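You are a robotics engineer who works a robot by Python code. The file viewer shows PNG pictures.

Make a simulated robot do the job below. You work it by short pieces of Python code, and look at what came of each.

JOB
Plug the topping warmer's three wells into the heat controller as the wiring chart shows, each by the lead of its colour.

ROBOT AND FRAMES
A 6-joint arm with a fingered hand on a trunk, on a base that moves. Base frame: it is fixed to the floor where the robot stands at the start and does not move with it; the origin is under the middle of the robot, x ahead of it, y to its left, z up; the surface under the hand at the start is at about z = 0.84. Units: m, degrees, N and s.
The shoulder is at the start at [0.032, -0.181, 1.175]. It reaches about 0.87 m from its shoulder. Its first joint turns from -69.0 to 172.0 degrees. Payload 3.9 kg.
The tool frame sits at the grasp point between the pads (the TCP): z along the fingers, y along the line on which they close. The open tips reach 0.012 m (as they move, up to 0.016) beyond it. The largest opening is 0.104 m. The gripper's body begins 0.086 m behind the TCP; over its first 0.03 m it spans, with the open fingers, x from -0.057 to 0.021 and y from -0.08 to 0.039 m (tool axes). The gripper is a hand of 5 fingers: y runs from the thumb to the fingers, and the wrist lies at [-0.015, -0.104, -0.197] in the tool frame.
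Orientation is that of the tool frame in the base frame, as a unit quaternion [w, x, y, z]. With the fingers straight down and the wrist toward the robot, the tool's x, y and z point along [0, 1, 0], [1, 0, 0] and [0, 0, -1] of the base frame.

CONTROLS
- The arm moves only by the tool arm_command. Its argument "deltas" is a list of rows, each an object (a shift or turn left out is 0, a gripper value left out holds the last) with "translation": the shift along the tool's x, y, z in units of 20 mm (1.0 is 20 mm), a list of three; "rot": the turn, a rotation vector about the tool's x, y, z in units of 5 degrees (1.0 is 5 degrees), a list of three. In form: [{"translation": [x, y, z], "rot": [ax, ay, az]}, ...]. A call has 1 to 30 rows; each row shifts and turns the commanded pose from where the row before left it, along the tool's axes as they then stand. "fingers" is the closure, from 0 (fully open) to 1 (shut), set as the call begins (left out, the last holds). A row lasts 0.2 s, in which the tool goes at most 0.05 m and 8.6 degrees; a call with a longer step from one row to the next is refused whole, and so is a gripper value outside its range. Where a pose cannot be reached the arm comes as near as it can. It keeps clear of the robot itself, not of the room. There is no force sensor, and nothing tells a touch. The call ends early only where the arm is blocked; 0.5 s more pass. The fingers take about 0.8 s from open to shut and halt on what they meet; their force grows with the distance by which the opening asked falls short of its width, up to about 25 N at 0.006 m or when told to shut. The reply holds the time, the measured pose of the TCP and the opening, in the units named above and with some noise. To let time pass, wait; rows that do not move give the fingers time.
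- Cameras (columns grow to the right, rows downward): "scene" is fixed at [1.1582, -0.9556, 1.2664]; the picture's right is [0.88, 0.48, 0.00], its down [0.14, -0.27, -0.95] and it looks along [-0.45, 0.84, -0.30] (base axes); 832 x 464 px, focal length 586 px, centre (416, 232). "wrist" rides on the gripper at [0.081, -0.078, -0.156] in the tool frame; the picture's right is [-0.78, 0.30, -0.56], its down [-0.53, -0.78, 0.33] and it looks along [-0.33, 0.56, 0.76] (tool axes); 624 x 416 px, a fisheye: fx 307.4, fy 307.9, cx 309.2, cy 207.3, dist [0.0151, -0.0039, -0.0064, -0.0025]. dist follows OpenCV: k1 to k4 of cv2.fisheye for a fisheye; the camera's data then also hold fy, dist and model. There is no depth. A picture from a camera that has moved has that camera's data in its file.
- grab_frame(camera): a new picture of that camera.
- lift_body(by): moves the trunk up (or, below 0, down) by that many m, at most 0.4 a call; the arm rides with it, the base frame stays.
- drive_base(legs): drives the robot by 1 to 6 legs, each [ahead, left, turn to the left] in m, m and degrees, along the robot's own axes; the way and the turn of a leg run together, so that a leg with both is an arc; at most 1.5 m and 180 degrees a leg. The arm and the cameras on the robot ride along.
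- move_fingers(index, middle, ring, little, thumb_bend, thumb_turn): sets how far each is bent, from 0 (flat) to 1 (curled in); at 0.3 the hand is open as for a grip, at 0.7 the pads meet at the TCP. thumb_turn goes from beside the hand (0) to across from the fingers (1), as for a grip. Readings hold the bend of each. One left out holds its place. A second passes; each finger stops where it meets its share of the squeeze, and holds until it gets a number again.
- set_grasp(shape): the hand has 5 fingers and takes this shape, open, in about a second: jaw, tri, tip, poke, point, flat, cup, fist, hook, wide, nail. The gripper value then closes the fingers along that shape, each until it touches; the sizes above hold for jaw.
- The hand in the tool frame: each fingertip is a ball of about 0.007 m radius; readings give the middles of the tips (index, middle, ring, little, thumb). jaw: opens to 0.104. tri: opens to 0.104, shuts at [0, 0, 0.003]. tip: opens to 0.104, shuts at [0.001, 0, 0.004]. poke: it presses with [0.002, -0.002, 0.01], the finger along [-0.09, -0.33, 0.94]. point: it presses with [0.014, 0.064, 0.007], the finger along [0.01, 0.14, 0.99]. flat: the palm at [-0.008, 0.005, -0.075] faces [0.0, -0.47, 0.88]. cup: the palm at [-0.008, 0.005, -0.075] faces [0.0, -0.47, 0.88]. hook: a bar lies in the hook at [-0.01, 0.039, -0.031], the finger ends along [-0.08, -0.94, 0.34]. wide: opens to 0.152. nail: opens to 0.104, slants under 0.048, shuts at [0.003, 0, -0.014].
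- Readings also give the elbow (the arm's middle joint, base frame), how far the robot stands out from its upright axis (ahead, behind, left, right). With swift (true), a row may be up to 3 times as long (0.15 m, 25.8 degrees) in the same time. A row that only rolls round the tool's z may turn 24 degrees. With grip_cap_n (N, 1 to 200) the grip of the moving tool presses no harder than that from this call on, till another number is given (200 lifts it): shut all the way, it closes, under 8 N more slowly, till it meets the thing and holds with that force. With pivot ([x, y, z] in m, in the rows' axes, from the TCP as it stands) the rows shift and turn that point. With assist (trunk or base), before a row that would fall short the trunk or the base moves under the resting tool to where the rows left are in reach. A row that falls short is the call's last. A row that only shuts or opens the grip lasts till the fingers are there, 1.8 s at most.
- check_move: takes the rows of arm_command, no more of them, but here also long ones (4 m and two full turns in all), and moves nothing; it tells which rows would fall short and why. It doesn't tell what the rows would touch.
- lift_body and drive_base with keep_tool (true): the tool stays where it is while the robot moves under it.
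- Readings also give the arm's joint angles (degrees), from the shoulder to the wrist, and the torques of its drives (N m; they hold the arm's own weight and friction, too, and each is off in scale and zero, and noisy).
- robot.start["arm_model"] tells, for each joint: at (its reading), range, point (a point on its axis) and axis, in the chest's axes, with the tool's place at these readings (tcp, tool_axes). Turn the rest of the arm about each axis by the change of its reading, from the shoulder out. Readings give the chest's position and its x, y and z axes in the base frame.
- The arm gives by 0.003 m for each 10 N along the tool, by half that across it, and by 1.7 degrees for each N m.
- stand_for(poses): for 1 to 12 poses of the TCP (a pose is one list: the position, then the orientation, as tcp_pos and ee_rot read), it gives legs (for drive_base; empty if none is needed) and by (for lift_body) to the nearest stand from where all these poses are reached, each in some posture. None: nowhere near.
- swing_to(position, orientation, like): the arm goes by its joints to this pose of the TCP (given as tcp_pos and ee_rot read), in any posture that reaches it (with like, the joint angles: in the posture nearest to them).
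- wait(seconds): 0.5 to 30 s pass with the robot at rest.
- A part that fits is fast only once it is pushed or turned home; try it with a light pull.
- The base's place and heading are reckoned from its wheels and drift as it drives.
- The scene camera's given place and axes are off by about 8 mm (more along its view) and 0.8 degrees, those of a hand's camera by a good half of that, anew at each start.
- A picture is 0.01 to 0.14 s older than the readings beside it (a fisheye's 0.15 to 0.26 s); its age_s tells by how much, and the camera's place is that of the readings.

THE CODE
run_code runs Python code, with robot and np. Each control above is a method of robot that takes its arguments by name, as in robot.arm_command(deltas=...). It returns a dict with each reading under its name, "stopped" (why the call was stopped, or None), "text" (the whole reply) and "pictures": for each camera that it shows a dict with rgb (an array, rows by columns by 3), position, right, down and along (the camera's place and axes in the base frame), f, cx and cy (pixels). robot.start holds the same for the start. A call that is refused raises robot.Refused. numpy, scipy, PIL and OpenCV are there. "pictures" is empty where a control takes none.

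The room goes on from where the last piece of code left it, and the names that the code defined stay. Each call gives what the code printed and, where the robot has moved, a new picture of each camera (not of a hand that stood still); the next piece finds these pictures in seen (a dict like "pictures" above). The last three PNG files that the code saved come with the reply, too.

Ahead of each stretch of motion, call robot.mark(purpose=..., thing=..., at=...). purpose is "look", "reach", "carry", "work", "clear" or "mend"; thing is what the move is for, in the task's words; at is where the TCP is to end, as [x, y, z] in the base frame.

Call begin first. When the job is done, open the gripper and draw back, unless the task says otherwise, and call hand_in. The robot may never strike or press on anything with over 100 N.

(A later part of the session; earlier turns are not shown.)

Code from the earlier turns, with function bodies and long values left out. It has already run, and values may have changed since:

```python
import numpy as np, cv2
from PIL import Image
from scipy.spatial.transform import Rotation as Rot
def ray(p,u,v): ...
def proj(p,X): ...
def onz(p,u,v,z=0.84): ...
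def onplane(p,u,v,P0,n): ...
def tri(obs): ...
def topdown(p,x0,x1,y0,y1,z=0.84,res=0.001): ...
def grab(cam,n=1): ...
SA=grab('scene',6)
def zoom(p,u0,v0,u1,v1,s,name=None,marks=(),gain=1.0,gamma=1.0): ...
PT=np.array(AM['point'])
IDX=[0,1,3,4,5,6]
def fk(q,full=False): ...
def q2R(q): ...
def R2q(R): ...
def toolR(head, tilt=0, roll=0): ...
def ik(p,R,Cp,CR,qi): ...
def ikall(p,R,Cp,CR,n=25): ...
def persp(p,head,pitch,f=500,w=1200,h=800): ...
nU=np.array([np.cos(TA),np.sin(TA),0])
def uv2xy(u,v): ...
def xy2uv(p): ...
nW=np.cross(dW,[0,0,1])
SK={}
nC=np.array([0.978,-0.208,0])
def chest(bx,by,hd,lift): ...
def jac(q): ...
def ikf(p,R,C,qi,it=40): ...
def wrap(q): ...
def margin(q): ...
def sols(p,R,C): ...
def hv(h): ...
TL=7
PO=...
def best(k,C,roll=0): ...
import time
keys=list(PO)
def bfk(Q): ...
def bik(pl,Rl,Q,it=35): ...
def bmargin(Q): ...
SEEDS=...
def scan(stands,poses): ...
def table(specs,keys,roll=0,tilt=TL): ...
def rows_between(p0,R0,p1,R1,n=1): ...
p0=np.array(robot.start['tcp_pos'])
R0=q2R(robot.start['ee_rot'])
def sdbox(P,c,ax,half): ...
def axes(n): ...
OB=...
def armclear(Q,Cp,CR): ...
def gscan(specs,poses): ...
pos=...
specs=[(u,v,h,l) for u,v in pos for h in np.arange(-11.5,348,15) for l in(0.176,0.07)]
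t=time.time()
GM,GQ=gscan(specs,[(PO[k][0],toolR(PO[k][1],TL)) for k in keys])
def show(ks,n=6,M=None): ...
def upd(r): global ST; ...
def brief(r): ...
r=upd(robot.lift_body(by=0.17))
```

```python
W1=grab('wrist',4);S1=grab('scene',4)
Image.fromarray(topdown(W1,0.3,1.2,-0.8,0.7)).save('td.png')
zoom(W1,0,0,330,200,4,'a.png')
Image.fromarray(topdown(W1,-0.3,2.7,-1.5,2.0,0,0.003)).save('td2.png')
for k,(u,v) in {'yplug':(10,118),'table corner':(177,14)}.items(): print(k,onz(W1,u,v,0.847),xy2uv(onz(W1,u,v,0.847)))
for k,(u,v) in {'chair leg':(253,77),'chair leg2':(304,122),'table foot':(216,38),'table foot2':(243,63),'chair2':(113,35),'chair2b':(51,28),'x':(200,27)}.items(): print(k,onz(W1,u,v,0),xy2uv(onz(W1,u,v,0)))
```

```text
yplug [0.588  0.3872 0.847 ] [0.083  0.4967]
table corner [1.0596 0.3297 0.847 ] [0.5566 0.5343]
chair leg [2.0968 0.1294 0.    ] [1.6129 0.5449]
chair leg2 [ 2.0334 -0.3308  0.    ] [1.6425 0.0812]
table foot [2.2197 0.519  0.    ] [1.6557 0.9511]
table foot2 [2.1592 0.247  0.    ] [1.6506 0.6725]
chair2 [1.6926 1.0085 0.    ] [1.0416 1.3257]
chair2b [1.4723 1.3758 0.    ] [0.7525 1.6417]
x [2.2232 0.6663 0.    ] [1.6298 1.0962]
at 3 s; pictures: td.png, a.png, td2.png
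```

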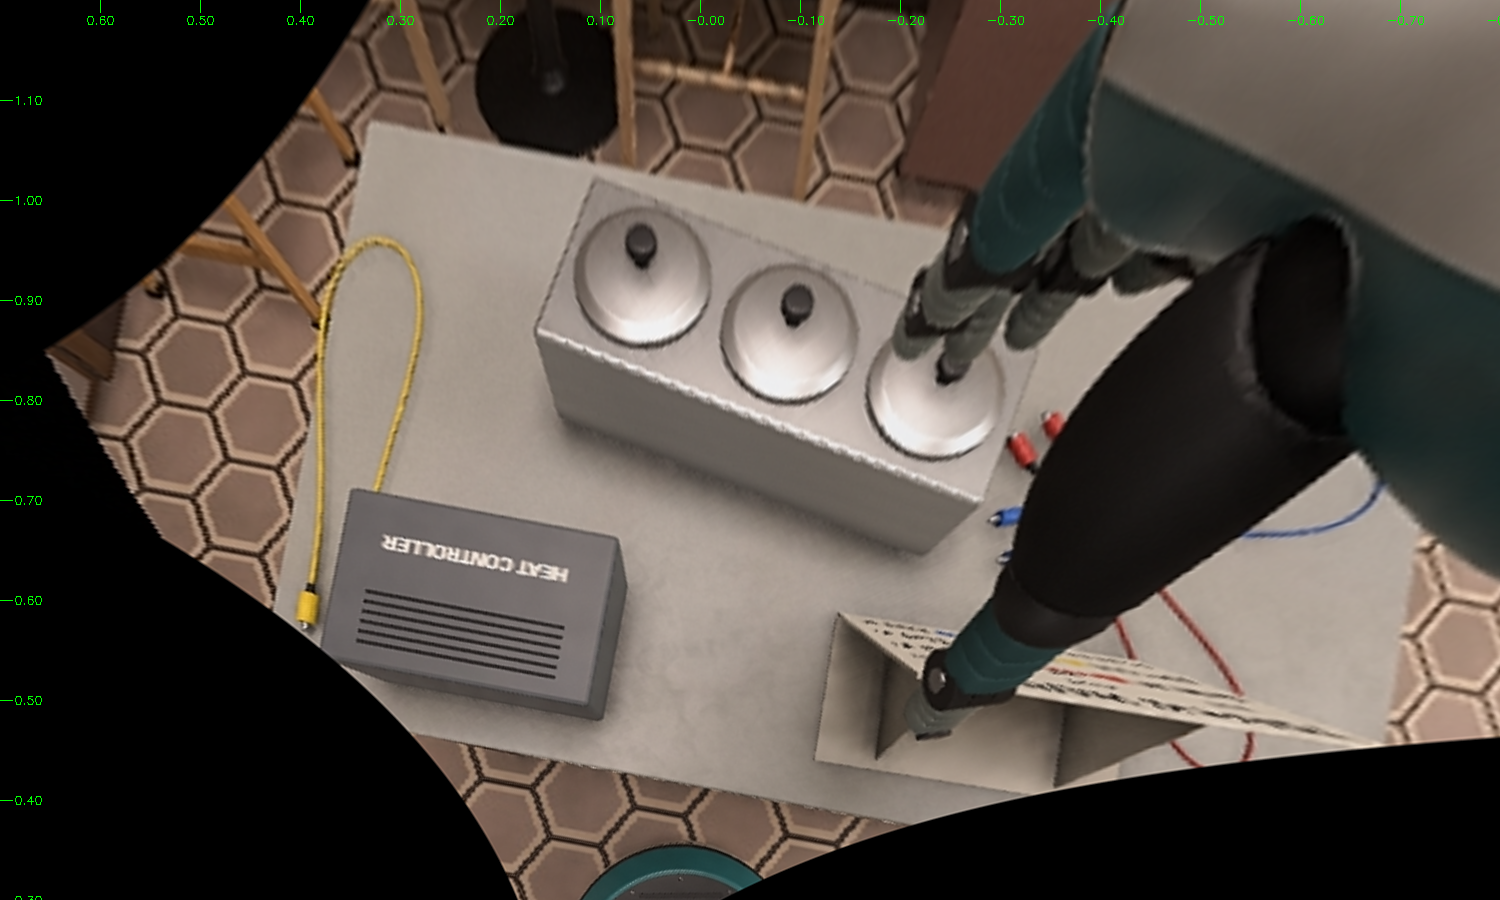

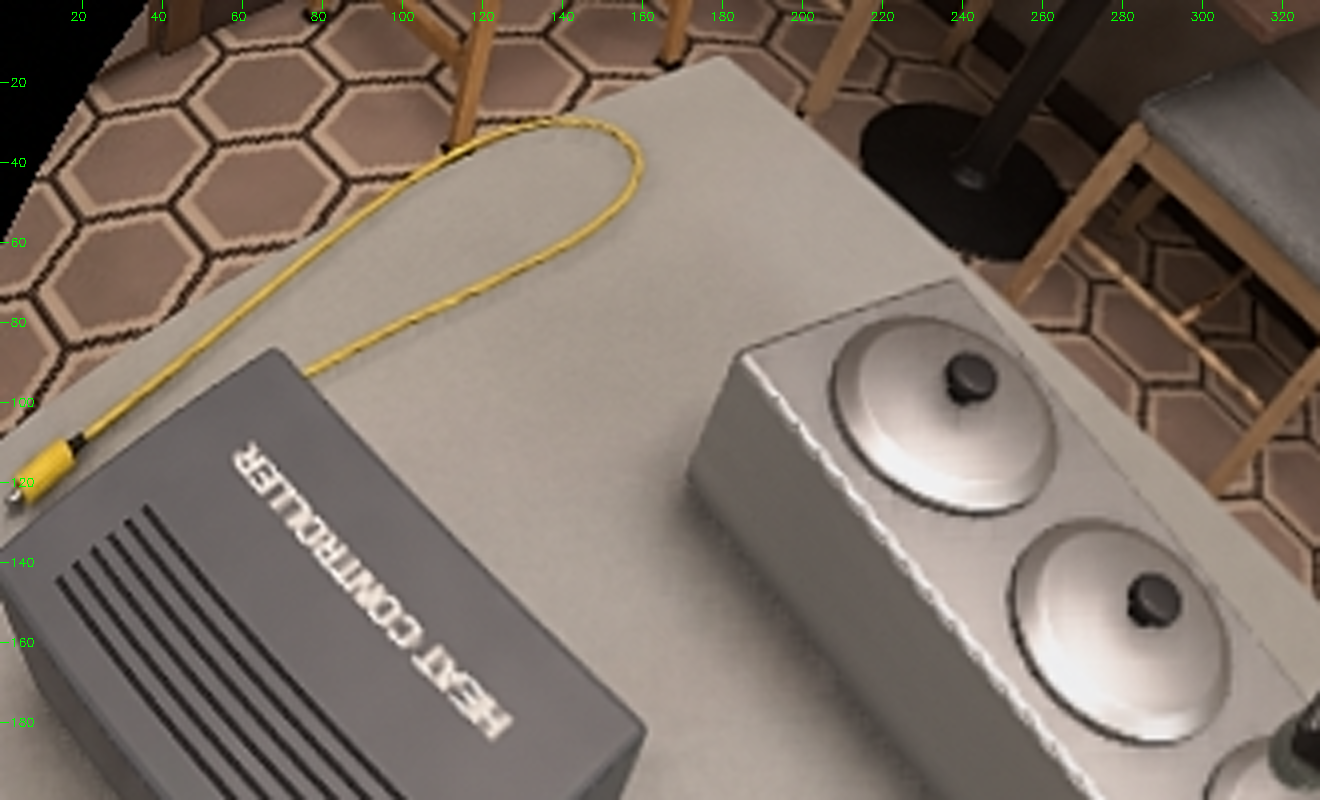

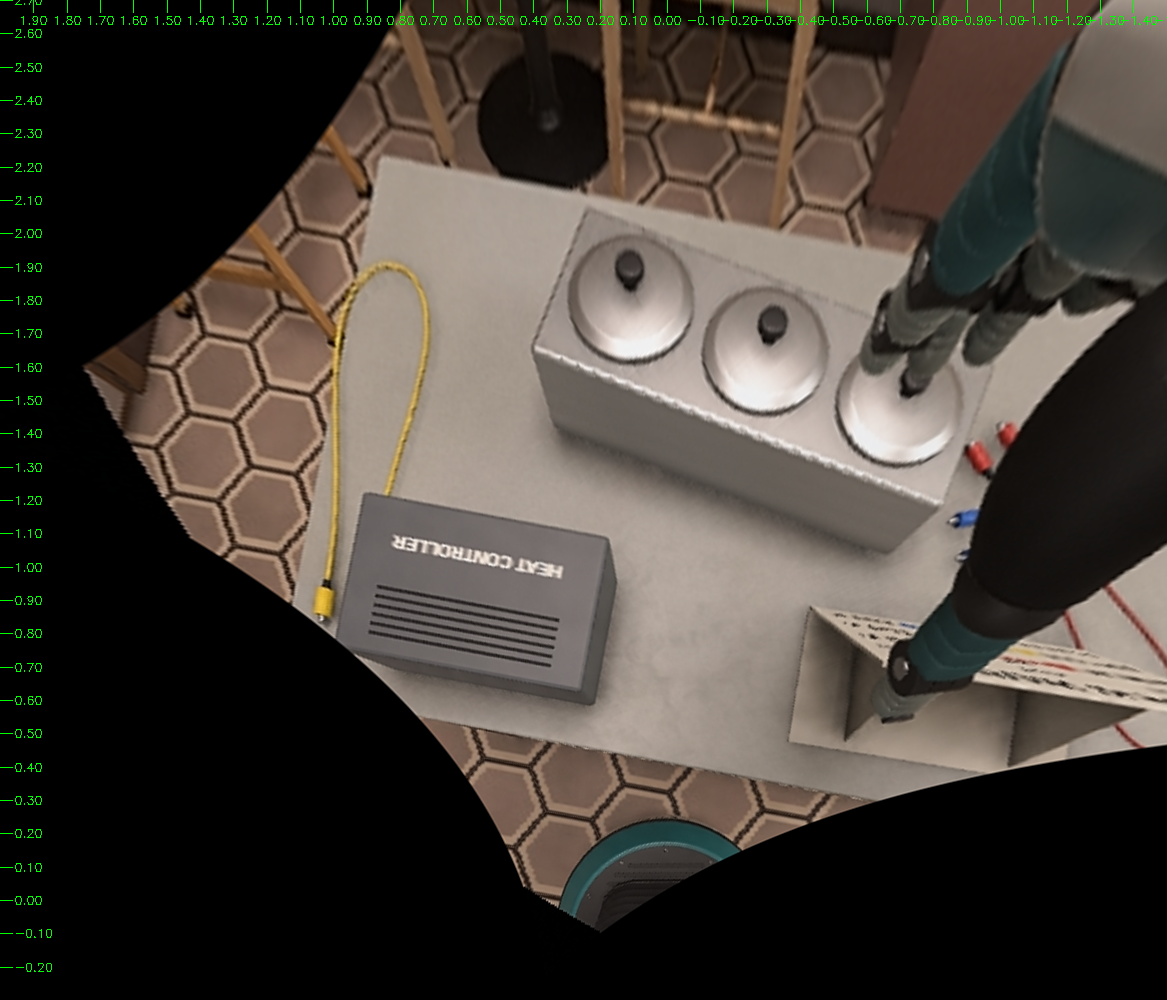

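```python
def chest(bx,by,hd,lift):
    Rz=Rot.from_euler('z',hd,degrees=True).as_matrix()
    pit=np.interp(lift,[-0.2,0,0.17],[22,4.8,0.07])
    return np.array([bx,by,0])+Rz@np.array([-0.0305+0.263*np.sin(np.radians(pit)),-0.003,1.178+lift]),Rz@Rot.from_euler('y',pit,degrees=True).as_matrix()
PO['yellow']=(np.array([0.588,0.39,0.853]),180);PO['yellow2']=(np.array([0.585,0.35,0.853]),168);keys=list(PO)
pos=[]
for d in(0.31,0.38,0.45):
    for v in np.arange(-0.58,0.54,0.07): pos+=[(-d,v),(0.6+d,v)]
    for u in np.arange(0,0.62,0.07): pos+=[(u,-0.583-d),(u,0.533+d)]
    for a in np.radians([15,30,45,60,75]):
        for su,uu in((-1,0),(1,0.6)):
            for sv,vv in((-1,-0.583),(1,0.533)): pos.append((uu+su*d*np.cos(a),vv+sv*d*np.sin(a)))
specs=[(u,v,h,l) for u,v in pos for h in np.arange(-11.5,348,10) for l in(0.17,0.07)]
t=time.time()
GM,GQ=gscan(specs,[(PO[k][0],toolR(PO[k][1],TL)) for k in keys]);print(time.time()-t,len(specs))
for ks in(['yellow','yellow2','100'],['yellow2','butter'],['redB','syrup'],['redA','140'],['blue2','redB'],['syrup','compote'],['140','160']): show(ks,6)
SP=np.array(specs)
import matplotlib;matplotlib.use('Agg');import matplotlib.pyplot as plt
fig,axs=plt.subplots(2,4,figsize=(18,10))
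for ax,k in zip(axs.ravel(),['yellow2','butter','blue2','compote','redB','syrup','140','160']):
    j=keys.index(k)
    for b,c in((0,'r'),(1,'b')):
        ok=GM[:,j,b]>15;s=SP[ok];a=np.radians(s[:,2]+11.5)
        ax.quiver(-s[:,1]+0.01*b,s[:,0],-np.sin(a),np.cos(a),color=c,scale=25,width=0.002,alpha=0.6)
    ax.plot([-0.533,0.583,0.583,-0.533,-0.533],[0,0,0.6,0.6,0],'k');u,v=xy2uv(PO[k][0]);ax.plot(-v,u,'go');ax.set_title(k);ax.axis('equal');ax.set_xlim(-1.1,1.1)
plt.tight_layout();plt.savefig('a.png',dpi=90)
```

```text
18.1903338432312 15120
['yellow', 'yellow2', '100']
   u-0.45 v0.26 h48.5 l0.17 - [40. 50. 45.]
   u-0.38 v0.19 h48.5 l0.17 - [38. 42. 45.]
   u-0.38 v0.26 h38.5 l0.17 + [38. 43. 37.]
   u-0.31 v0.40 h28.5 l0.17 + [37. 47. 44.]
   u-0.38 v0.33 h38.5 l0.17 + [42. 46. 36.]
   u-0.45 v0.19 h48.5 l0.17 - [36. 46. 46.]
['yellow2', 'butter']
   u-0.31 v-0.09 h68.5 l0.07 - [37. 17.]
   u-0.31 v-0.16 h78.5 l0.07 - [39.  7.]
   u-0.31 v-0.09 h58.5 l0.07 - [25.  5.]
   u-0.31 v-0.09 h78.5 l0.07 - [45.  0.]
['redB', 'syrup']
   u0.91 v0.26 h278.5 l0.17 - [30. 23.]
   u0.91 v0.05 h258.5 l0.17 + [36. 23.]
   u0.91 v-0.02 h248.5 l0.17 + [42. 21.]
   u0.98 v-0.02 h248.5 l0.17 + [20. 26.]
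   u0.91 v-0.37 h208.5 l0.17 + [19. 24.]
   u0.98 v-0.09 h238.5 l0.17 + [21. 19.]
['redA', '140']
   u-0.38 v-0.02 h58.5 l0.17 - [29. 36.]
   u0.91 v-0.02 h228.5 l0.17 - [23. 26.]
   u0.91 v-0.09 h228.5 l0.17 - [30. 23.]
   u0.91 v0.05 h228.5 l0.17 - [21. 30.]
   u-0.38 v0.05 h58.5 l0.17 + [20. 27.]
   u0.91 v0.05 h218.5 l0.17 - [20. 29.]
['blue2', 'redB']
['syrup', 'compote']
   u0.91 v-0.44 h168.5 l0.17 - [23. 26.]
   u0.91 v-0.37 h168.5 l0.17 - [21. 34.]
   u0.91 v-0.51 h188.5 l0.17 - [21. 26.]
   u1.05 v-0.30 h188.5 l0.17 - [21. 29.]
   u0.98 v-0.37 h178.5 l0.17 - [20. 31.]
   u1.05 v-0.23 h188.5 l0.17 - [19. 25.]
['140', '160']
   u-0.38 v0.12 h58.5 l0.17 - [57. 53.]
   u-0.38 v0.26 h48.5 l0.17 - [52. 55.]
   u-0.38 v0.05 h68.5 l0.17 - [57. 51.]
   u-0.31 v0.33 h38.5 l0.17 + [51. 51.]
   u-0.38 v0.40 h38.5 l0.17 - [50. 54.]
   u-0.45 v0.05 h68.5 l0.07 - [55. 48.]
Traceback (most recent call last):
  File "code13", line 19, in <module>
    import matplotlib;matplotlib.use('Agg');import matplotlib.pyplot as plt
    ^^^^^^^^^^^^^^^^^
ModuleNotFoundError: No module named 'matplotlib'
at 3 s; pictures: none, as the robot has not moved
```

```python
def standmap(ks,thr=15,name='a.png'):
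    tiles=[]
    for k in ks:
        im=np.full((440,480,3),255,np.uint8);f=lambda u,v:(int(240-v*215),int(285-u*215))
        cv2.rectangle(im,f(0,0.533),f(0.6,-0.583),(0,0,0),1);j=keys.index(k)
        for b,c in((0,(255,0,0)),(1,(0,0,255))):
            for s in SP[GM[:,j,b]>thr]:
                a=np.radians(s[2]+11.5);p=f(s[0]+0.006*b,s[1]+0.006*b);cv2.circle(im,p,2,c,-1);cv2.line(im,p,f(s[0]+0.08*np.cos(a),s[1]+0.08*np.sin(a)),c,1)
        cv2.circle(im,f(*xy2uv(PO[k][0])),4,(0,160,0),-1);cv2.putText(im,k,(200,240),0,0.7,(0,0,0),2);tiles.append(im)
    Image.fromarray(np.vstack([np.hstack(tiles[:4]),np.hstack(tiles[4:])])).save(name)
standmap(['yellow2','butter','blue2','compote','redB','syrup','140','160'])
def curC(r=None):
    r=r or ST; return np.array(r['chest position']),np.array(r['chest axes']).T
def interp(p0,R0,p1,R1,n):
    rv=Rot.from_matrix(R0.T@R1).as_rotvec()
    return [(p0+(np.array(p1)-p0)*s,R0@Rot.from_rotvec(rv*s).as_matrix()) for s in np.linspace(0,1,n+1)[1:]]
def track(path,C,q,verbose=True):
    out=[]
    for p,R in path:
        q,e=ikf(p,R,C,q);out.append(q)
        if verbose: print(np.round(p,3),np.degrees(q[IDX]).round(),'e %.4f m %.0f cl %.3f'%(e,bmargin(q[None])[0],armclear(q[None],C[0][None],C[1][None])[0]))
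    return np.array(out)
qn=np.radians(ST['joint angles'])
for sp in[(-0.36,0.33,36,0.17)]:
    C=chest(*uv2xy(*sp[:2])[:2],sp[2],sp[3]);a,b=fk(qn);pa=C[1]@a+C[0];Ra=C[1]@b
    qs=track(interp(pa,Ra,PO['yellow'][0]+[0,0,0.12],toolR(180,TL),10),C,qn)
    Q,m=scan([C],[(PO[k][0],toolR(PO[k][1],TL)) for k in('yellow','100')])
    print(np.degrees(Q[0]).round(),m)
```

```text
[0.56  0.544 1.15 ] [ 33.  -7. 118. 176. 113. 174.] e 0.0000 m -12 cl 0.160
[0.563 0.527 1.13 ] [ 31.   1. 117. 188. 110. 175.] e 0.0000 m -24 cl 0.136
[0.566 0.51  1.111] [ 28.   7. 116. 199. 106. 175.] e 0.0000 m -35 cl 0.119
[0.57  0.493 1.091] [ 26.  13. 114. 208. 102. 173.] e 0.0000 m -44 cl 0.108
[0.573 0.476 1.071] [ 23.  18. 111. 216.  97. 169.] e 0.0000 m -52 cl 0.103
[0.576 0.459 1.052] [ 20.  23. 108. 224.  93. 164.] e 0.0000 m -60 cl 0.101
[0.579 0.441 1.032] [ 18.  26. 104. 230.  89. 157.] e 0.0000 m -66 cl 0.102
[0.582 0.424 1.012] [ 16.  29. 100. 236.  87. 149.] e 0.0000 m -72 cl 0.105
[0.585 0.407 0.993] [ 15.  31.  96. 241.  86. 141.] e 0.0000 m -77 cl 0.109
[0.588 0.39  0.973] [ 14.  32.  91. 245.  86. 132.] e 0.0000 m -81 cl 0.112
[[[   8.   15.    0.   95.   48.  -85.  -48.]
  [   8.   15.    0.   95.   48.  -85.  -48.]
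  [   8.   15.    0.   95.   48.  -85.  -48.]
  [  10.   25.    0.   75. -119.   74.  116.]
  [  10.   25.    0.   75. -119.   74.  116.]
  [  10.   25.    0.   75. -119.   74.  116.]]

 [[ -21.   69.    0.   90.  107.  -50.  -60.]
  [ -21.   69.    0.   90.  107.  -50.  -60.]
  [ -21.   69.    0.   90.  107.  -50.  -60.]
  [ -16.   60.    0.   66.  -68.   60.   96.]
  [ -16.   60.    0.   66.  -68.   60.   96.]
  [ -16.   60.    0.   66.  -68.   60.   96.]]] [[[30.4955 30.4955 30.4955 40.5079 40.5079 40.5079]
  [45.0755 45.0755 45.0755 40.6849 40.6849 40.6849]]]
at 3 s; pictures: a.png
```

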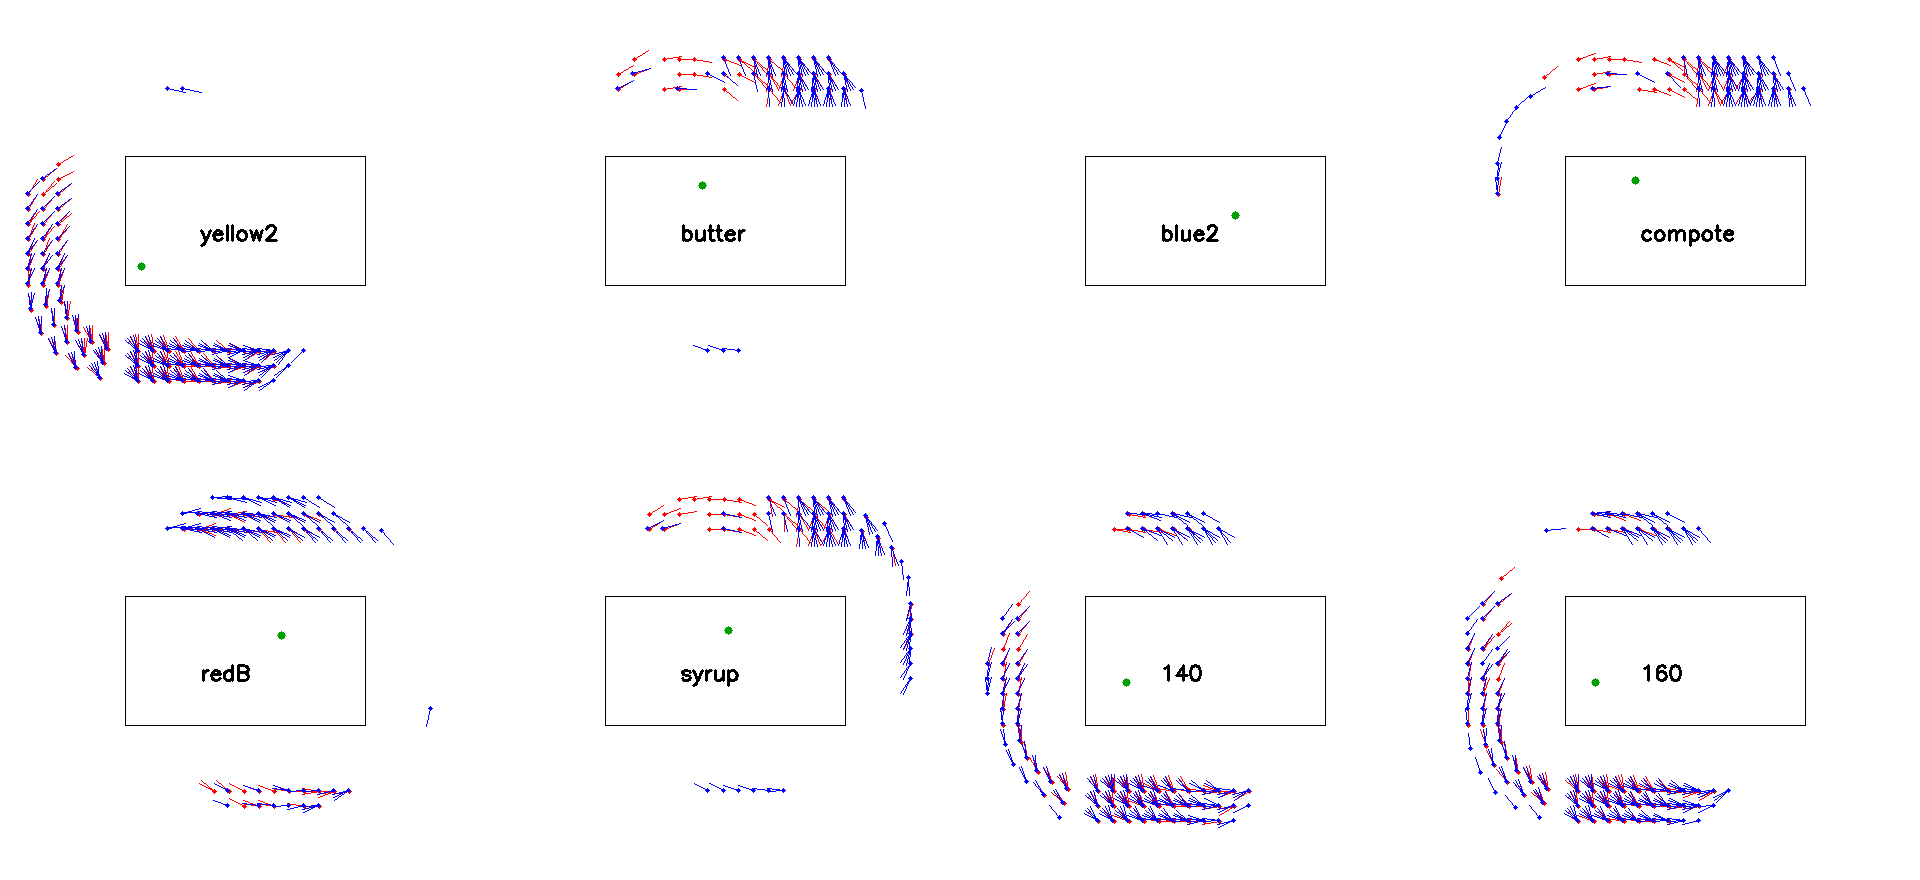

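```python
OB['chart']=(np.array([0.53,-0.283,0.938]),axes(np.array([0.983,-0.18,0]))@Rot.from_euler('y',-20.5,degrees=True).as_matrix(),np.array([0.004,0.148,0.106]))
print(OB['chart'][0]+OB['chart'][1]@[0,0,0.106])
GM,GQ=gscan(specs,[(PO[k][0],toolR(PO[k][1],TL)) for k in keys])
for k in('yellow','yellow2','butter','blue2','compote','redB','syrup','140','blue1','160'):
    j=keys.index(k);print(k)
    for b in(1,0):
        sc=np.where(SP[:,0]>0.8,GM[:,j,b],-99);seen_=[]
        for i in np.argsort(-sc)[:200]:
            if sc[i]<8 or len(seen_)>=4:break
            if any(abs(SP[i,1]-s[1])<0.2 and abs(SP[i,2]-s[2])<25 for s in seen_):continue
            seen_.append(SP[i]);print('   ','+-'[b],'u%.2f v%5.2f h%.0f l%.2f'%specs[i],np.degrees(GQ[i,j,b][IDX]).round(),round(sc[i]))
```

```text
[ 0.4935 -0.2763  1.0373]
yellow
    - u0.91 v 0.47 h248 l0.07 [ -8.  70.  49.  46. -84. 129.] 24
    - u0.87 v 0.69 h268 l0.07 [-19.  74.  48.  63. -87. 143.] 23
    - u0.91 v 0.26 h238 l0.07 [-27.  75.  46.  60. -65. 120.] 21
yellow2
    - u0.91 v 0.33 h248 l0.07 [-30.  77.  46.  70. -76. 135.] 21
butter
    - u0.91 v-0.51 h188 l0.17 [-23.  61.  79.  27. -74. 126.] 41
    - u0.91 v-0.44 h158 l0.17 [ 30.  11.  56. -27. -78.  91.] 31
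    - u0.91 v 0.47 h288 l0.17 [ -32.   75.   84.   93.  -91. -148.] 24
    - u1.05 v-0.30 h188 l0.17 [ 24.  25.  59. -14. -91. 111.] 24
    + u1.05 v-0.44 h198 l0.07 [ -13.   83.   60. -126.   76.  -68.] 35
    + u0.98 v-0.16 h218 l0.17 [ -37.   78.   92. -125.   86.  -17.] 29
    + u0.98 v 0.19 h258 l0.17 [ -39.   77.   85. -102.   88.    8.] 27
    + u1.05 v-0.16 h168 l0.17 [ 45.  -0.  46. 142.  92. -78.] 21
blue2
    - u0.91 v-0.09 h258 l0.17 [ -33.   72.   69.  108.  -85. -140.] 30
    - u0.91 v-0.30 h228 l0.07 [ -32.   90.   87.  109.  -90. -146.] 25
    - u0.91 v 0.05 h288 l0.17 [ -54.   69.   43.  139.  -82. -156.] 12
    - u0.90 v-0.66 h218 l0.07 [-29.  77.  43.  87. -93. 163.] 9
    + u0.91 v-0.23 h248 l0.17 [-38.  69.  49. -76.  87.  10.] 24
    + u0.91 v-0.51 h218 l0.07 [-24.  81.  46. -94.  99. -13.] 16
    + u0.91 v-0.02 h278 l0.17 [-55.  65.  38. -47.  83.  10.] 11
compote
    - u0.91 v-0.51 h178 l0.07 [ -2.  67.  67.  31. -73. 101.] 42
    - u0.91 v-0.30 h158 l0.17 [ 24.  11.  66. -27. -82.  91.] 33
    - u1.05 v-0.30 h198 l0.17 [ -5.  54.  67.  21. -82. 122.] 33
    - u1.05 v-0.09 h178 l0.17 [ 31.   5.  56. -33. -93. 110.] 22
    + u0.98 v-0.30 h188 l0.07 [ -19.   87.   82. -126.   80.  -56.] 35
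    + u1.05 v 0.40 h268 l0.17 [-38.  77.  68. -95.  87.  -2.] 28
    + u0.98 v-0.02 h208 l0.07 [ -40.  108.  106. -104.   79.   -7.] 26
    + u0.91 v-0.51 h178 l0.07 [   3.   75.   51. -138.   66.  -95.] 26
redB
    - u0.91 v 0.12 h258 l0.17 [-11.  61.  79. 102. -60. -66.] 54
    - u0.91 v-0.09 h238 l0.17 [-21.  63.  93. 103. -62. -75.] 45
    - u0.98 v-0.30 h228 l0.17 [ -21.   68.   70.  115.  -76. -105.] 39
    - u0.91 v 0.33 h278 l0.07 [ -4.  75.  58. 118. -63. -66.] 33
    + u0.91 v 0.05 h248 l0.07 [-22.  74.  78. -57.  60.  95.] 44
    + u0.91 v-0.23 h228 l0.17 [-25.  61.  68. -69.  72.  69.] 41
    + u0.91 v-0.44 h218 l0.17 [-33.  66.  53. -62.  81.  43.] 28
    + u0.91 v 0.19 h278 l0.17 [-40.  65.  53. -30.  52.  75.] 26
syrup
    - u0.90 v-0.66 h188 l0.17 [-15.  59.  69.  26. -72. 119.] 43
    - u0.90 v-0.66 h158 l0.07 [ 43.  22.  55. -18. -83.  80.] 30
    - u1.05 v-0.44 h208 l0.17 [-11.  55.  74.  26. -90. 135.] 25
    - u0.98 v-0.44 h178 l0.17 [ 25.  17.  62. -22. -91. 105.] 24
    + u0.98 v-0.44 h198 l0.07 [ -31.   97.   86. -114.   78.  -39.] 35
    + u1.05 v-0.23 h228 l0.17 [ -31.   76.   75. -121.   85.  -26.] 30
    + u1.05 v 0.05 h258 l0.17 [ -38.   78.   68. -100.   85.  -10.] 28
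    + u0.87 v-0.74 h178 l0.07 [  -0.   76.   56. -137.   69.  -90.] 27
140
    - u0.98 v 0.05 h228 l0.07 [-23.  80.  59.  59. -78. 131.] 34
    - u0.91 v-0.02 h198 l0.07 [ 40.  37.  49.  -9. -91.  99.] 24
    - u0.98 v 0.33 h258 l0.17 [-25.  67.  47.  61. -80. 146.] 22
    - u0.91 v 0.26 h218 l0.17 [ 33.  28.  43. -11. -94. 124.] 18
    + u0.91 v 0.05 h218 l0.07 [ -11.   82.   60. -127.   84.  -60.] 31
    + u0.91 v 0.33 h248 l0.17 [ -20.   72.   52. -123.   86.  -39.] 27
    + u0.91 v 0.19 h188 l0.07 [ 59.  14.  42. 150.  98. -83.] 14
    + u0.90 v 0.61 h268 l0.07 [   8.   75.   36. -133.  104.  -41.] 11
blue1
160
    - u0.98 v 0.12 h228 l0.07 [-17.  77.  60.  53. -82. 131.] 33
    - u0.91 v 0.05 h198 l0.07 [ 40.  35.  51. -10. -92. 100.] 23
    - u0.98 v 0.33 h258 l0.17 [-44.  72.  53.  75. -70. 149.] 22
    - u0.91 v 0.40 h228 l0.17 [ 32.  31.  43.  -6. -99. 131.] 16
    + u0.91 v 0.26 h238 l0.17 [ -23.   73.   54. -124.   80.  -45.] 29
    + u0.91 v 0.47 h258 l0.17 [ -21.   72.   46. -118.   86.  -37.] 21
    + u0.91 v 0.05 h228 l0.17 [ -30.   74.   40. -117.   63.  -64.] 15
    + u0.91 v 0.26 h188 l0.07 [ 61.  12.  39. 148.  98. -82.] 14
at 3 s; pictures: none, as the robot has not moved
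```

```python
def twist(a,b):
    th=np.radians((b[2]-a[2]+180)%360-180);h=np.radians(a[2])
    d=np.array([[np.cos(h),np.sin(h)],[-np.sin(h),np.cos(h)]])@(np.array(b[:2])-np.array(a[:2]))
    if abs(th)>1e-6:
        Vm=np.array([[np.sin(th),-(1-np.cos(th))],[1-np.cos(th),np.sin(th)]])/th;d=np.linalg.solve(Vm,d)
    return [float(d[0]),float(d[1]),float(np.degrees(th))]
def stand(u,v,h): return list(uv2xy(u,v)[:2])+[h]
tg=stand(-0.385,0.37,30)
Q,m=scan([chest(*tg,0.17)],[(PO[k][0],toolR(PO[k][1],TL)) for k in('yellow','100')]+[(PO['100'][0]+0.1*nC+[0,0,0.08],toolR(168,TL))])
print(np.degrees(Q[0,:,3]).round(),m[0,:,3]);print(tg,twist(ST['robot x, y, heading'],tg))
robot.mark(purpose='reach',thing='yellow lead',at=[0.588,0.39,1.02])
r=upd(robot.drive_base(legs=[twist(ST['robot x, y, heading'],tg)]));brief(r)
r=upd(robot.set_grasp(shape='tri'));print(r['text'])
```

```text
[[  14.   24.    0.   69. -120.   78.  108.]
 [   3.   53.    0.   51.  -83.   74.   90.]
 [  44.   51.    0.   15. -109.   89.   78.]] [36.5047 26.4867 -9.9295]
[np.float64(0.10414380157760865), np.float64(0.35639173474277386), 30] [0.19249085726335807, 0.3199763129082543, 30.099999999999998]
t 7.0 stopped stopped in leg 1: the robot was blocked (the scanner: something stands in the base's way); the commanded pose is now the measured one tcp [0.536, 0.0479, 1.1705] q [0.013, 0.677, 0.736, 0.012] open 0.1035
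 joints [35.3, -14.5, 0.0, 118.4, 163.7, 113.6, 172.6] base [0.0296, 0.0574, 5.2] trunk [-0.451, 0.006]
time_s: 7.9
tcp_pos: [0.536, 0.0479, 1.1706]
ee_rot: [0.013, 0.677, 0.736, 0.012]
opening: 0.102
shape: tri
bend: [0.31, 0.3, 0.92, 0.92, 0.3, 0.97]
fingertips: [[0.0086, 0.0582, 0.0031], [-0.0093, 0.0593, 0.0037], [-0.0248, -0.0079, -0.0516], [-0.037, -0.0085, -0.0558], [-0.0002, -0.0586, 0.0029]]
joint angles: [35.3, -14.5, 0.0, 118.4, 163.7, 113.6, 172.6]
joint torques: [13.97, -3.48, 0.83, 4.14, 0.55, -0.65, 0.05]
elbow: [0.2588, -0.0216, 1.1038]
trunk travel left (down, up): [-0.451, 0.006]
robot x, y, heading: [0.0296, 0.0574, 5.2]
stands out: [0.577, 0.309, 0.286, 0.295]
chest position: [0.0033, 0.0515, 1.3471]
chest axes: [[0.9958, 0.0912, -0.0013], [-0.0912, 0.9958, 0.0013], [0.0015, -0.0012, 1.0]]
at 8 s; pictures: scene, wrist
```

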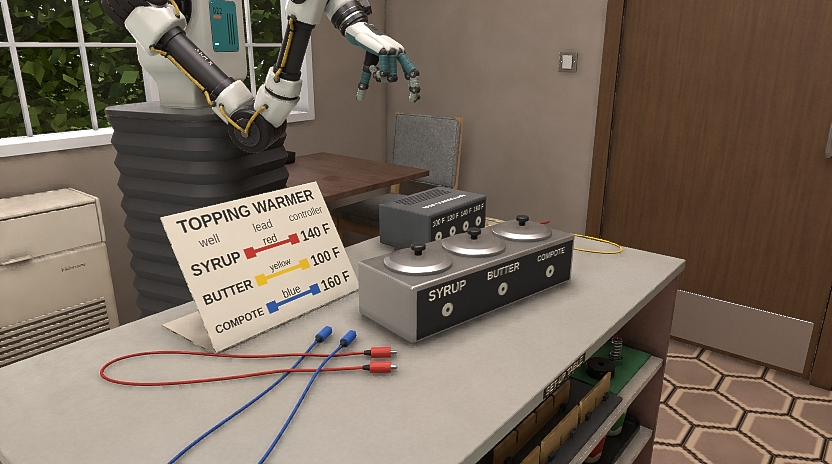

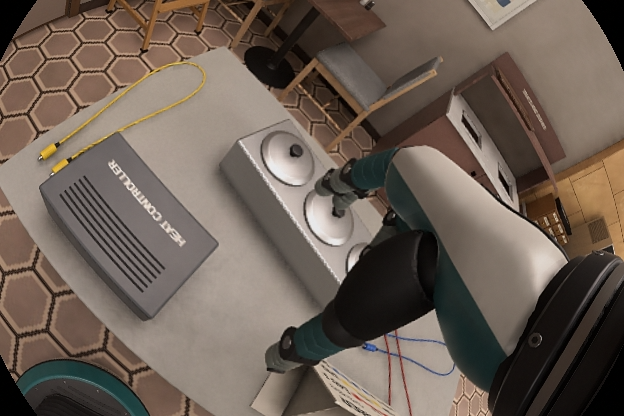

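```python
W2=grab('wrist',4);S2=grab('scene',4)
Image.fromarray(topdown(W2,-0.6,2.2,-0.8,1.8,0,0.003)).save('td2.png')
a=zoom(SA,60,120,460,350,3);b=zoom(S2,60,120,460,350,3);Image.fromarray(np.vstack([a,b])).save('a.png')
zoom(W2,0,0,312,416,3,'b.png',gamma=0.8)
for k,(u,v,z) in {'wood':(128,157,0.88),'black':(281,157,0.78),'dining corner':(428,171,0.75),'dining far':(300,153,0.75)}.items(): print(k,onz(SA,u,v,z))
```

```text
wood [-0.7671  0.4015  0.88  ]
black [-0.6503  1.0861  0.78  ]
dining corner [0.0182 1.2565 0.75  ]
dining far [-0.752   1.3435  0.75  ]
at 8 s; pictures: td2.png, a.png, b.png
```

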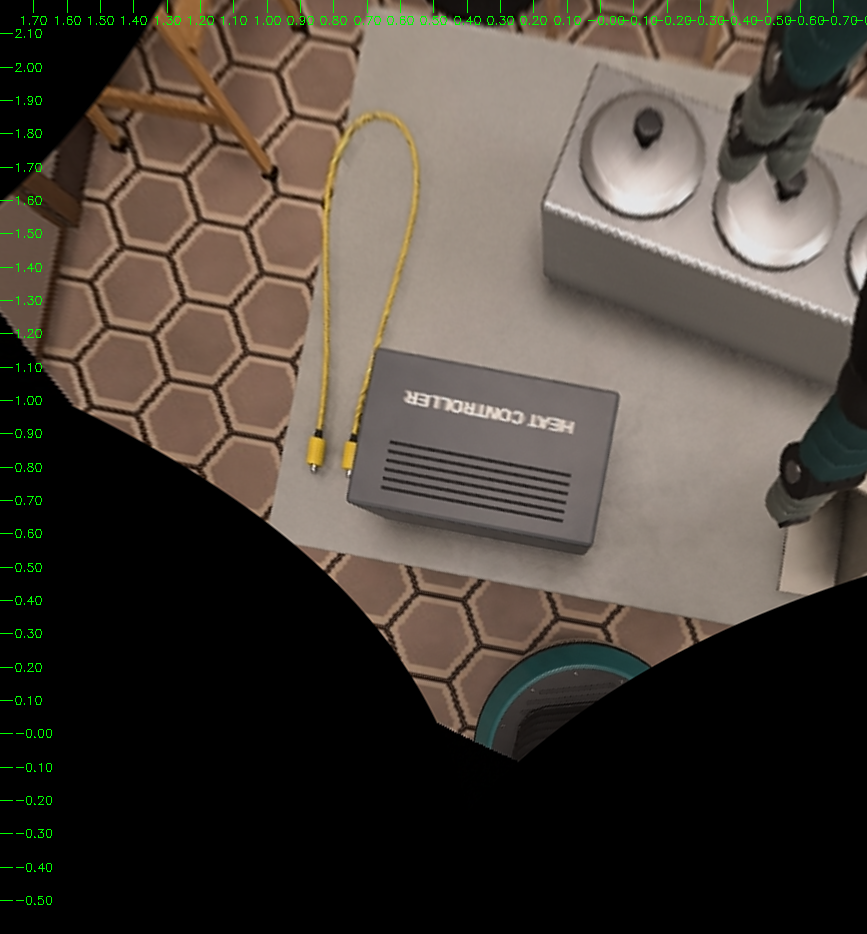

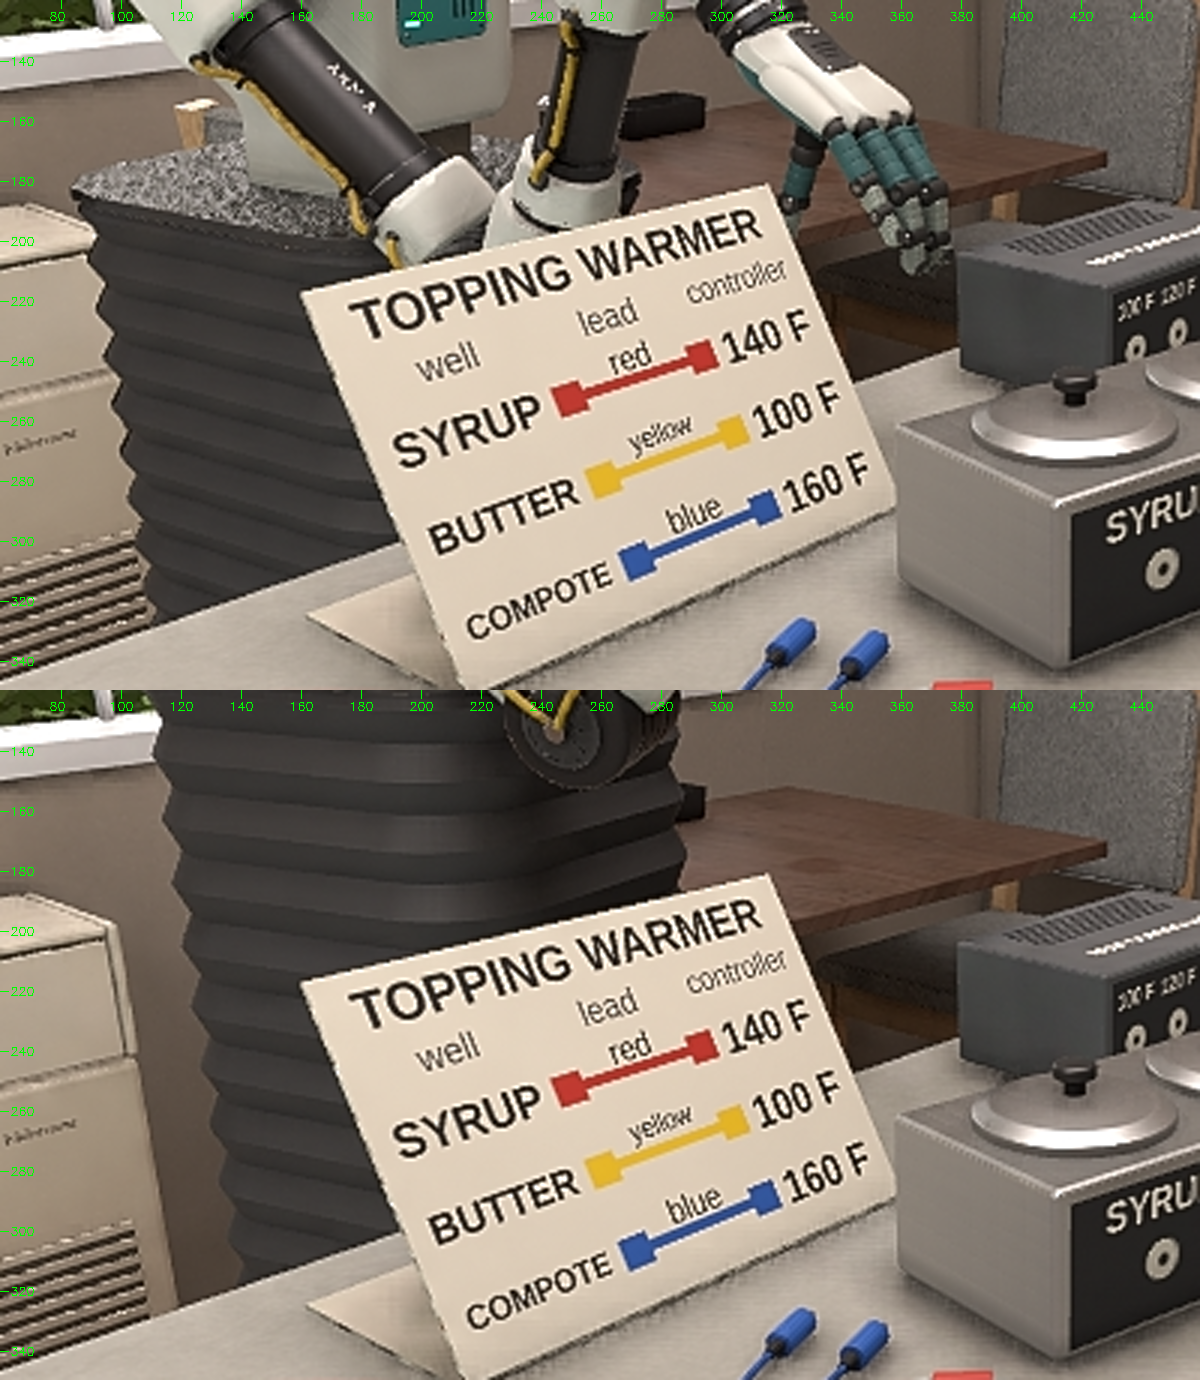

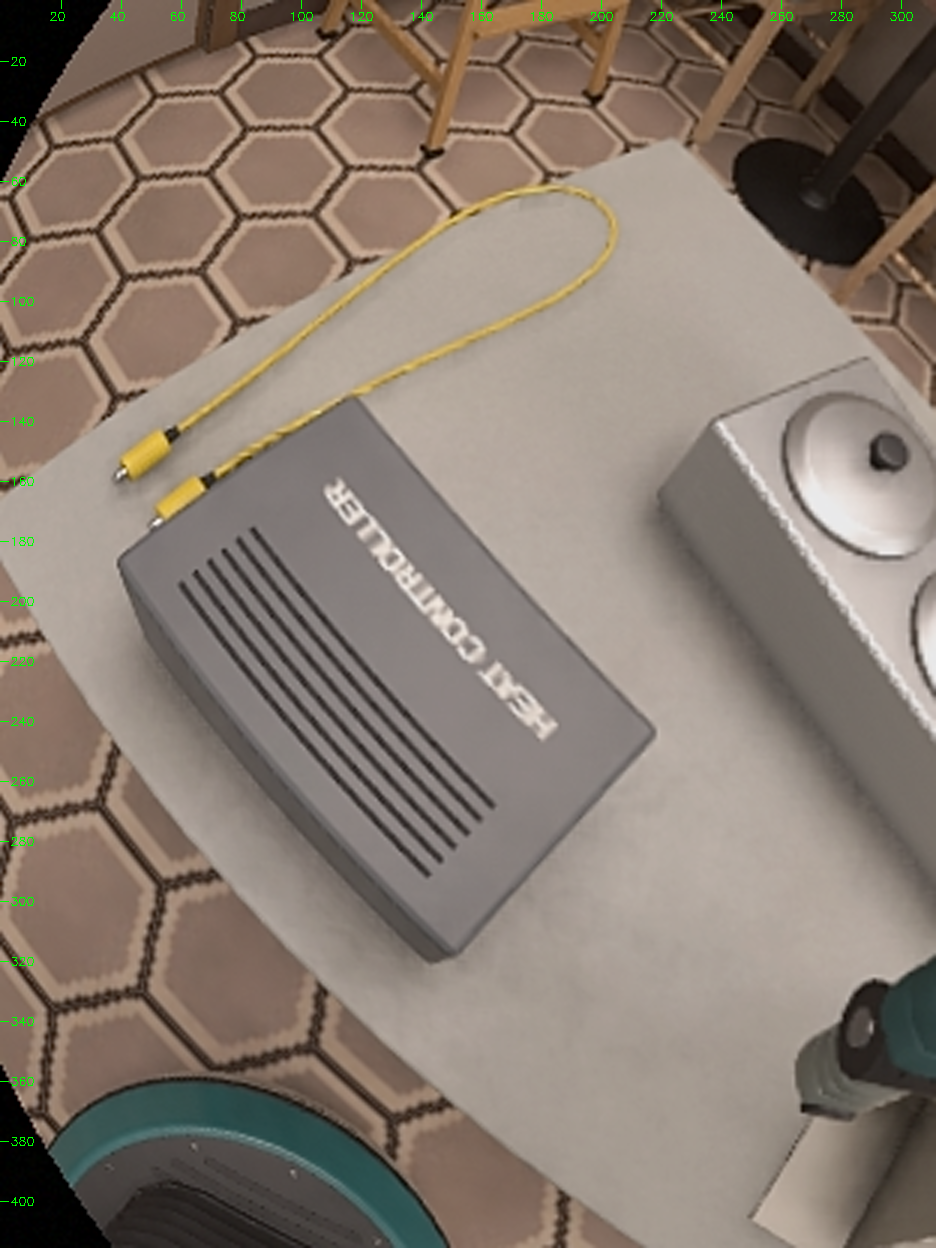

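```python
for k,(a,b) in {'y1':((55.5,145.5),(42,156)),'y2':((66.5,161),(54,171.5))}.items():
    a=onz(W2,*a,0.847);b=onz(W2,*b,0.847);print(k,(a+b)/2,xy2uv((a+b)/2),np.linalg.norm(b-a),np.degrees(np.arctan2(*(b-a)[1::-1])))
for px in[(40,187),(117,132),(218,244),(151,316)]: print('ctrl top',onz(W2,*px,0.93),xy2uv(onz(W2,*px,0.93)))
tg=stand(-0.32,0.33,32);C=chest(*tg,0.17)
Q,m=scan([C],[(PO['yellow'][0]+[0,0,0.3],toolR(180,TL))]+[(PO[k][0],toolR(PO[k][1],TL)) for k in('yellow','100')]+[(PO['100'][0]+0.1*nC+[0,0,0.08],toolR(168,TL))])
print(np.degrees(Q[0,:,3]).round(),m[0,:,3])
qs=Q[0,0,3];a,b,P=fk(qs,True);Cp,CR=curC();pS=CR@a+Cp;RS=CR@b
print(pS,RS,(CR@P.T).T+Cp,armclear(qs[None],Cp[None],CR[None]))
for k in('yellow','100'):
    print(k,robot.stand_for(poses=[list(PO[k][0])+R2q(toolR(PO[k][1],TL))])['text'])
print(robot.stand_for(poses=[list(PO[k][0]+d)+R2q(toolR(PO[k][1],TL)) for k,d in(('yellow',0),('100',0),('100',0.1*nC+[0,0,0.08]),('yellow',np.array([0.1,0.2,0])))])['text'])
```

```text
y1 [0.5906 0.3843 0.847 ] [0.0861 0.4943] 0.02952058362605621 172.19006349613335
y2 [0.5851 0.3475 0.847 ] [0.088  0.4572] 0.027522525772472505 173.36546539043238
ctrl top [0.521  0.3093 0.93  ] [0.0329 0.4069]
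ctrl top [0.6545 0.2847 0.93  ] [0.1685 0.4095]
ctrl top [0.6145 0.0705 0.93  ] [0.1721 0.1916]
ctrl top [0.4828 0.096  0.93  ] [0.038  0.1903]
[[  33.   27.    0.  106. -113.  110.  154.]
 [   8.   19.    0.   81. -126.   77.  117.]
 [ -17.   58.    0.   74.  -74.   59.  101.]
 [   9.   58.    0.   56.  -84.   79.  101.]] [ 4.5062 37.5234 49.0104 30.7029]
[ 0.4539 -0.0587  1.1519] [[-0.8861  0.4504 -0.1091]
 [ 0.4468  0.8928  0.0562]
 [ 0.1226  0.0011 -0.9925]] [[ 0.0513 -0.0547  1.348 ]
 [ 0.0576 -0.1241  1.348 ]
 [ 0.2576 -0.2573  1.1186]
 [ 0.3434 -0.2507  1.1723]
 [ 0.4417 -0.1698  1.3457]
 [ 0.4518 -0.1377  1.3021]] [0.1762]
yellow legs: [[0.15, 0.225, 0.0]]
by: -0.1
100 legs: [[0.075, 0.0, 0.0]]
by: -0.2
legs: [[0.15, 0.225, 0.0], [0.0, 0.0, 15.0]]
by: -0.2
at 8 s; pictures: scene, wrist
```

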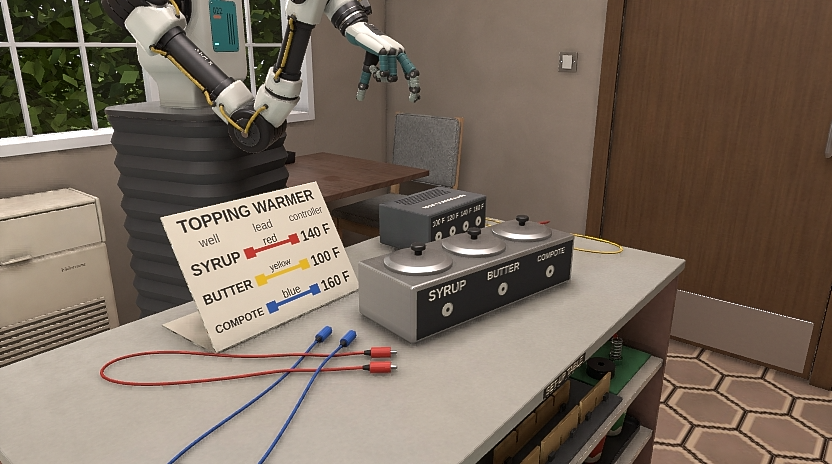

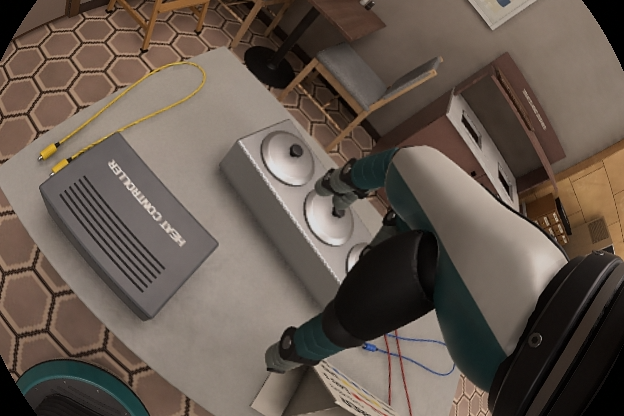

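```python
robot.mark(purpose='reach',thing='yellow lead',at=[0.47,-0.03,1.14])
pS=np.array([0.47,-0.03,1.14]);Q,m=scan([curC()],[(pS,RS)]);print(np.degrees(Q[0,0,3]),m)
try:
    r=upd(robot.swing_to(position=pS.tolist(),orientation=R2q(RS),like=np.degrees(Q[0,0,3]).tolist()));print(r['text'])
except robot.Refused as e: print('refused',e)
```

```text
[  34.3393   20.2175    0.      103.1165 -120.5714  111.6446  151.3633] [[[-12.4165 -12.4165 -12.4165   3.3554   3.3554   3.3554]]]
refused it found no way there; nothing moved
at 8 s; pictures: scene, wrist
```

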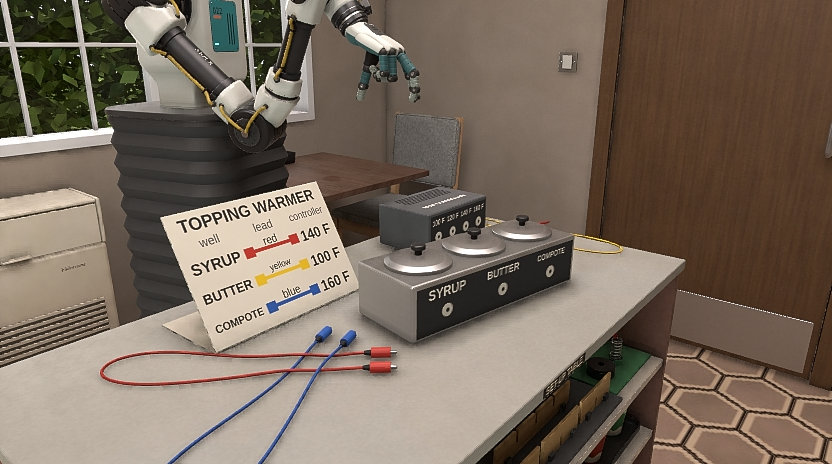

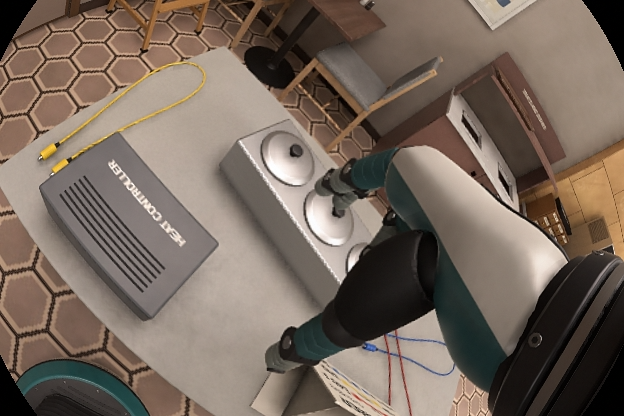

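```python
b0=ST['robot x, y, heading'];b1=stand(-0.325,0.11,8);b2=stand(-0.32,0.32,32)
legs=[twist(b0,b1),twist(b1,b2)];print(legs)
robot.mark(purpose='reach',thing='yellow lead',at=[0.588,0.39,1.02])
r=upd(robot.drive_base(legs=legs));print(r['text']);print(xy2uv(np.array(r['robot x, y, heading'])))
```

```text
[[0.08467853850815739, 0.022669974076320255, 2.8000000000000114], [0.11482552872415945, 0.17773850863337287, 24.000000000000004]]
time_s: 11.0
tcp_pos: [0.6123, 0.5047, 1.1701]
ee_rot: [0.009, 0.492, 0.871, 0.016]
opening: 0.102
shape: tri
bend: [0.31, 0.3, 0.95, 0.96, 0.3, 0.97]
fingertips: [[0.0086, 0.0582, 0.0031], [-0.0093, 0.0593, 0.0037], [-0.025, -0.0074, -0.055], [-0.0359, -0.0076, -0.0614], [-0.0001, -0.0595, 0.0027]]
joint angles: [35.3, -14.4, 0.0, 118.5, 163.8, 113.6, 172.7]
joint torques: [14.18, -3.17, 0.73, 4.52, 0.46, -0.59, 0.03]
elbow: [0.3919, 0.317, 1.105]
trunk travel left (down, up): [-0.451, 0.006]
robot x, y, heading: [0.1584, 0.2918, 31.7]
stands out: [0.577, 0.325, 0.29, 0.287]
chest position: [0.1336, 0.2715, 1.3487]
chest axes: [[0.8512, 0.5248, -0.0017], [-0.5248, 0.8512, 0.0007], [0.0018, 0.0003, 1.0]]
[-0.319   0.3175]
at 11 s; pictures: scene, wrist
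```

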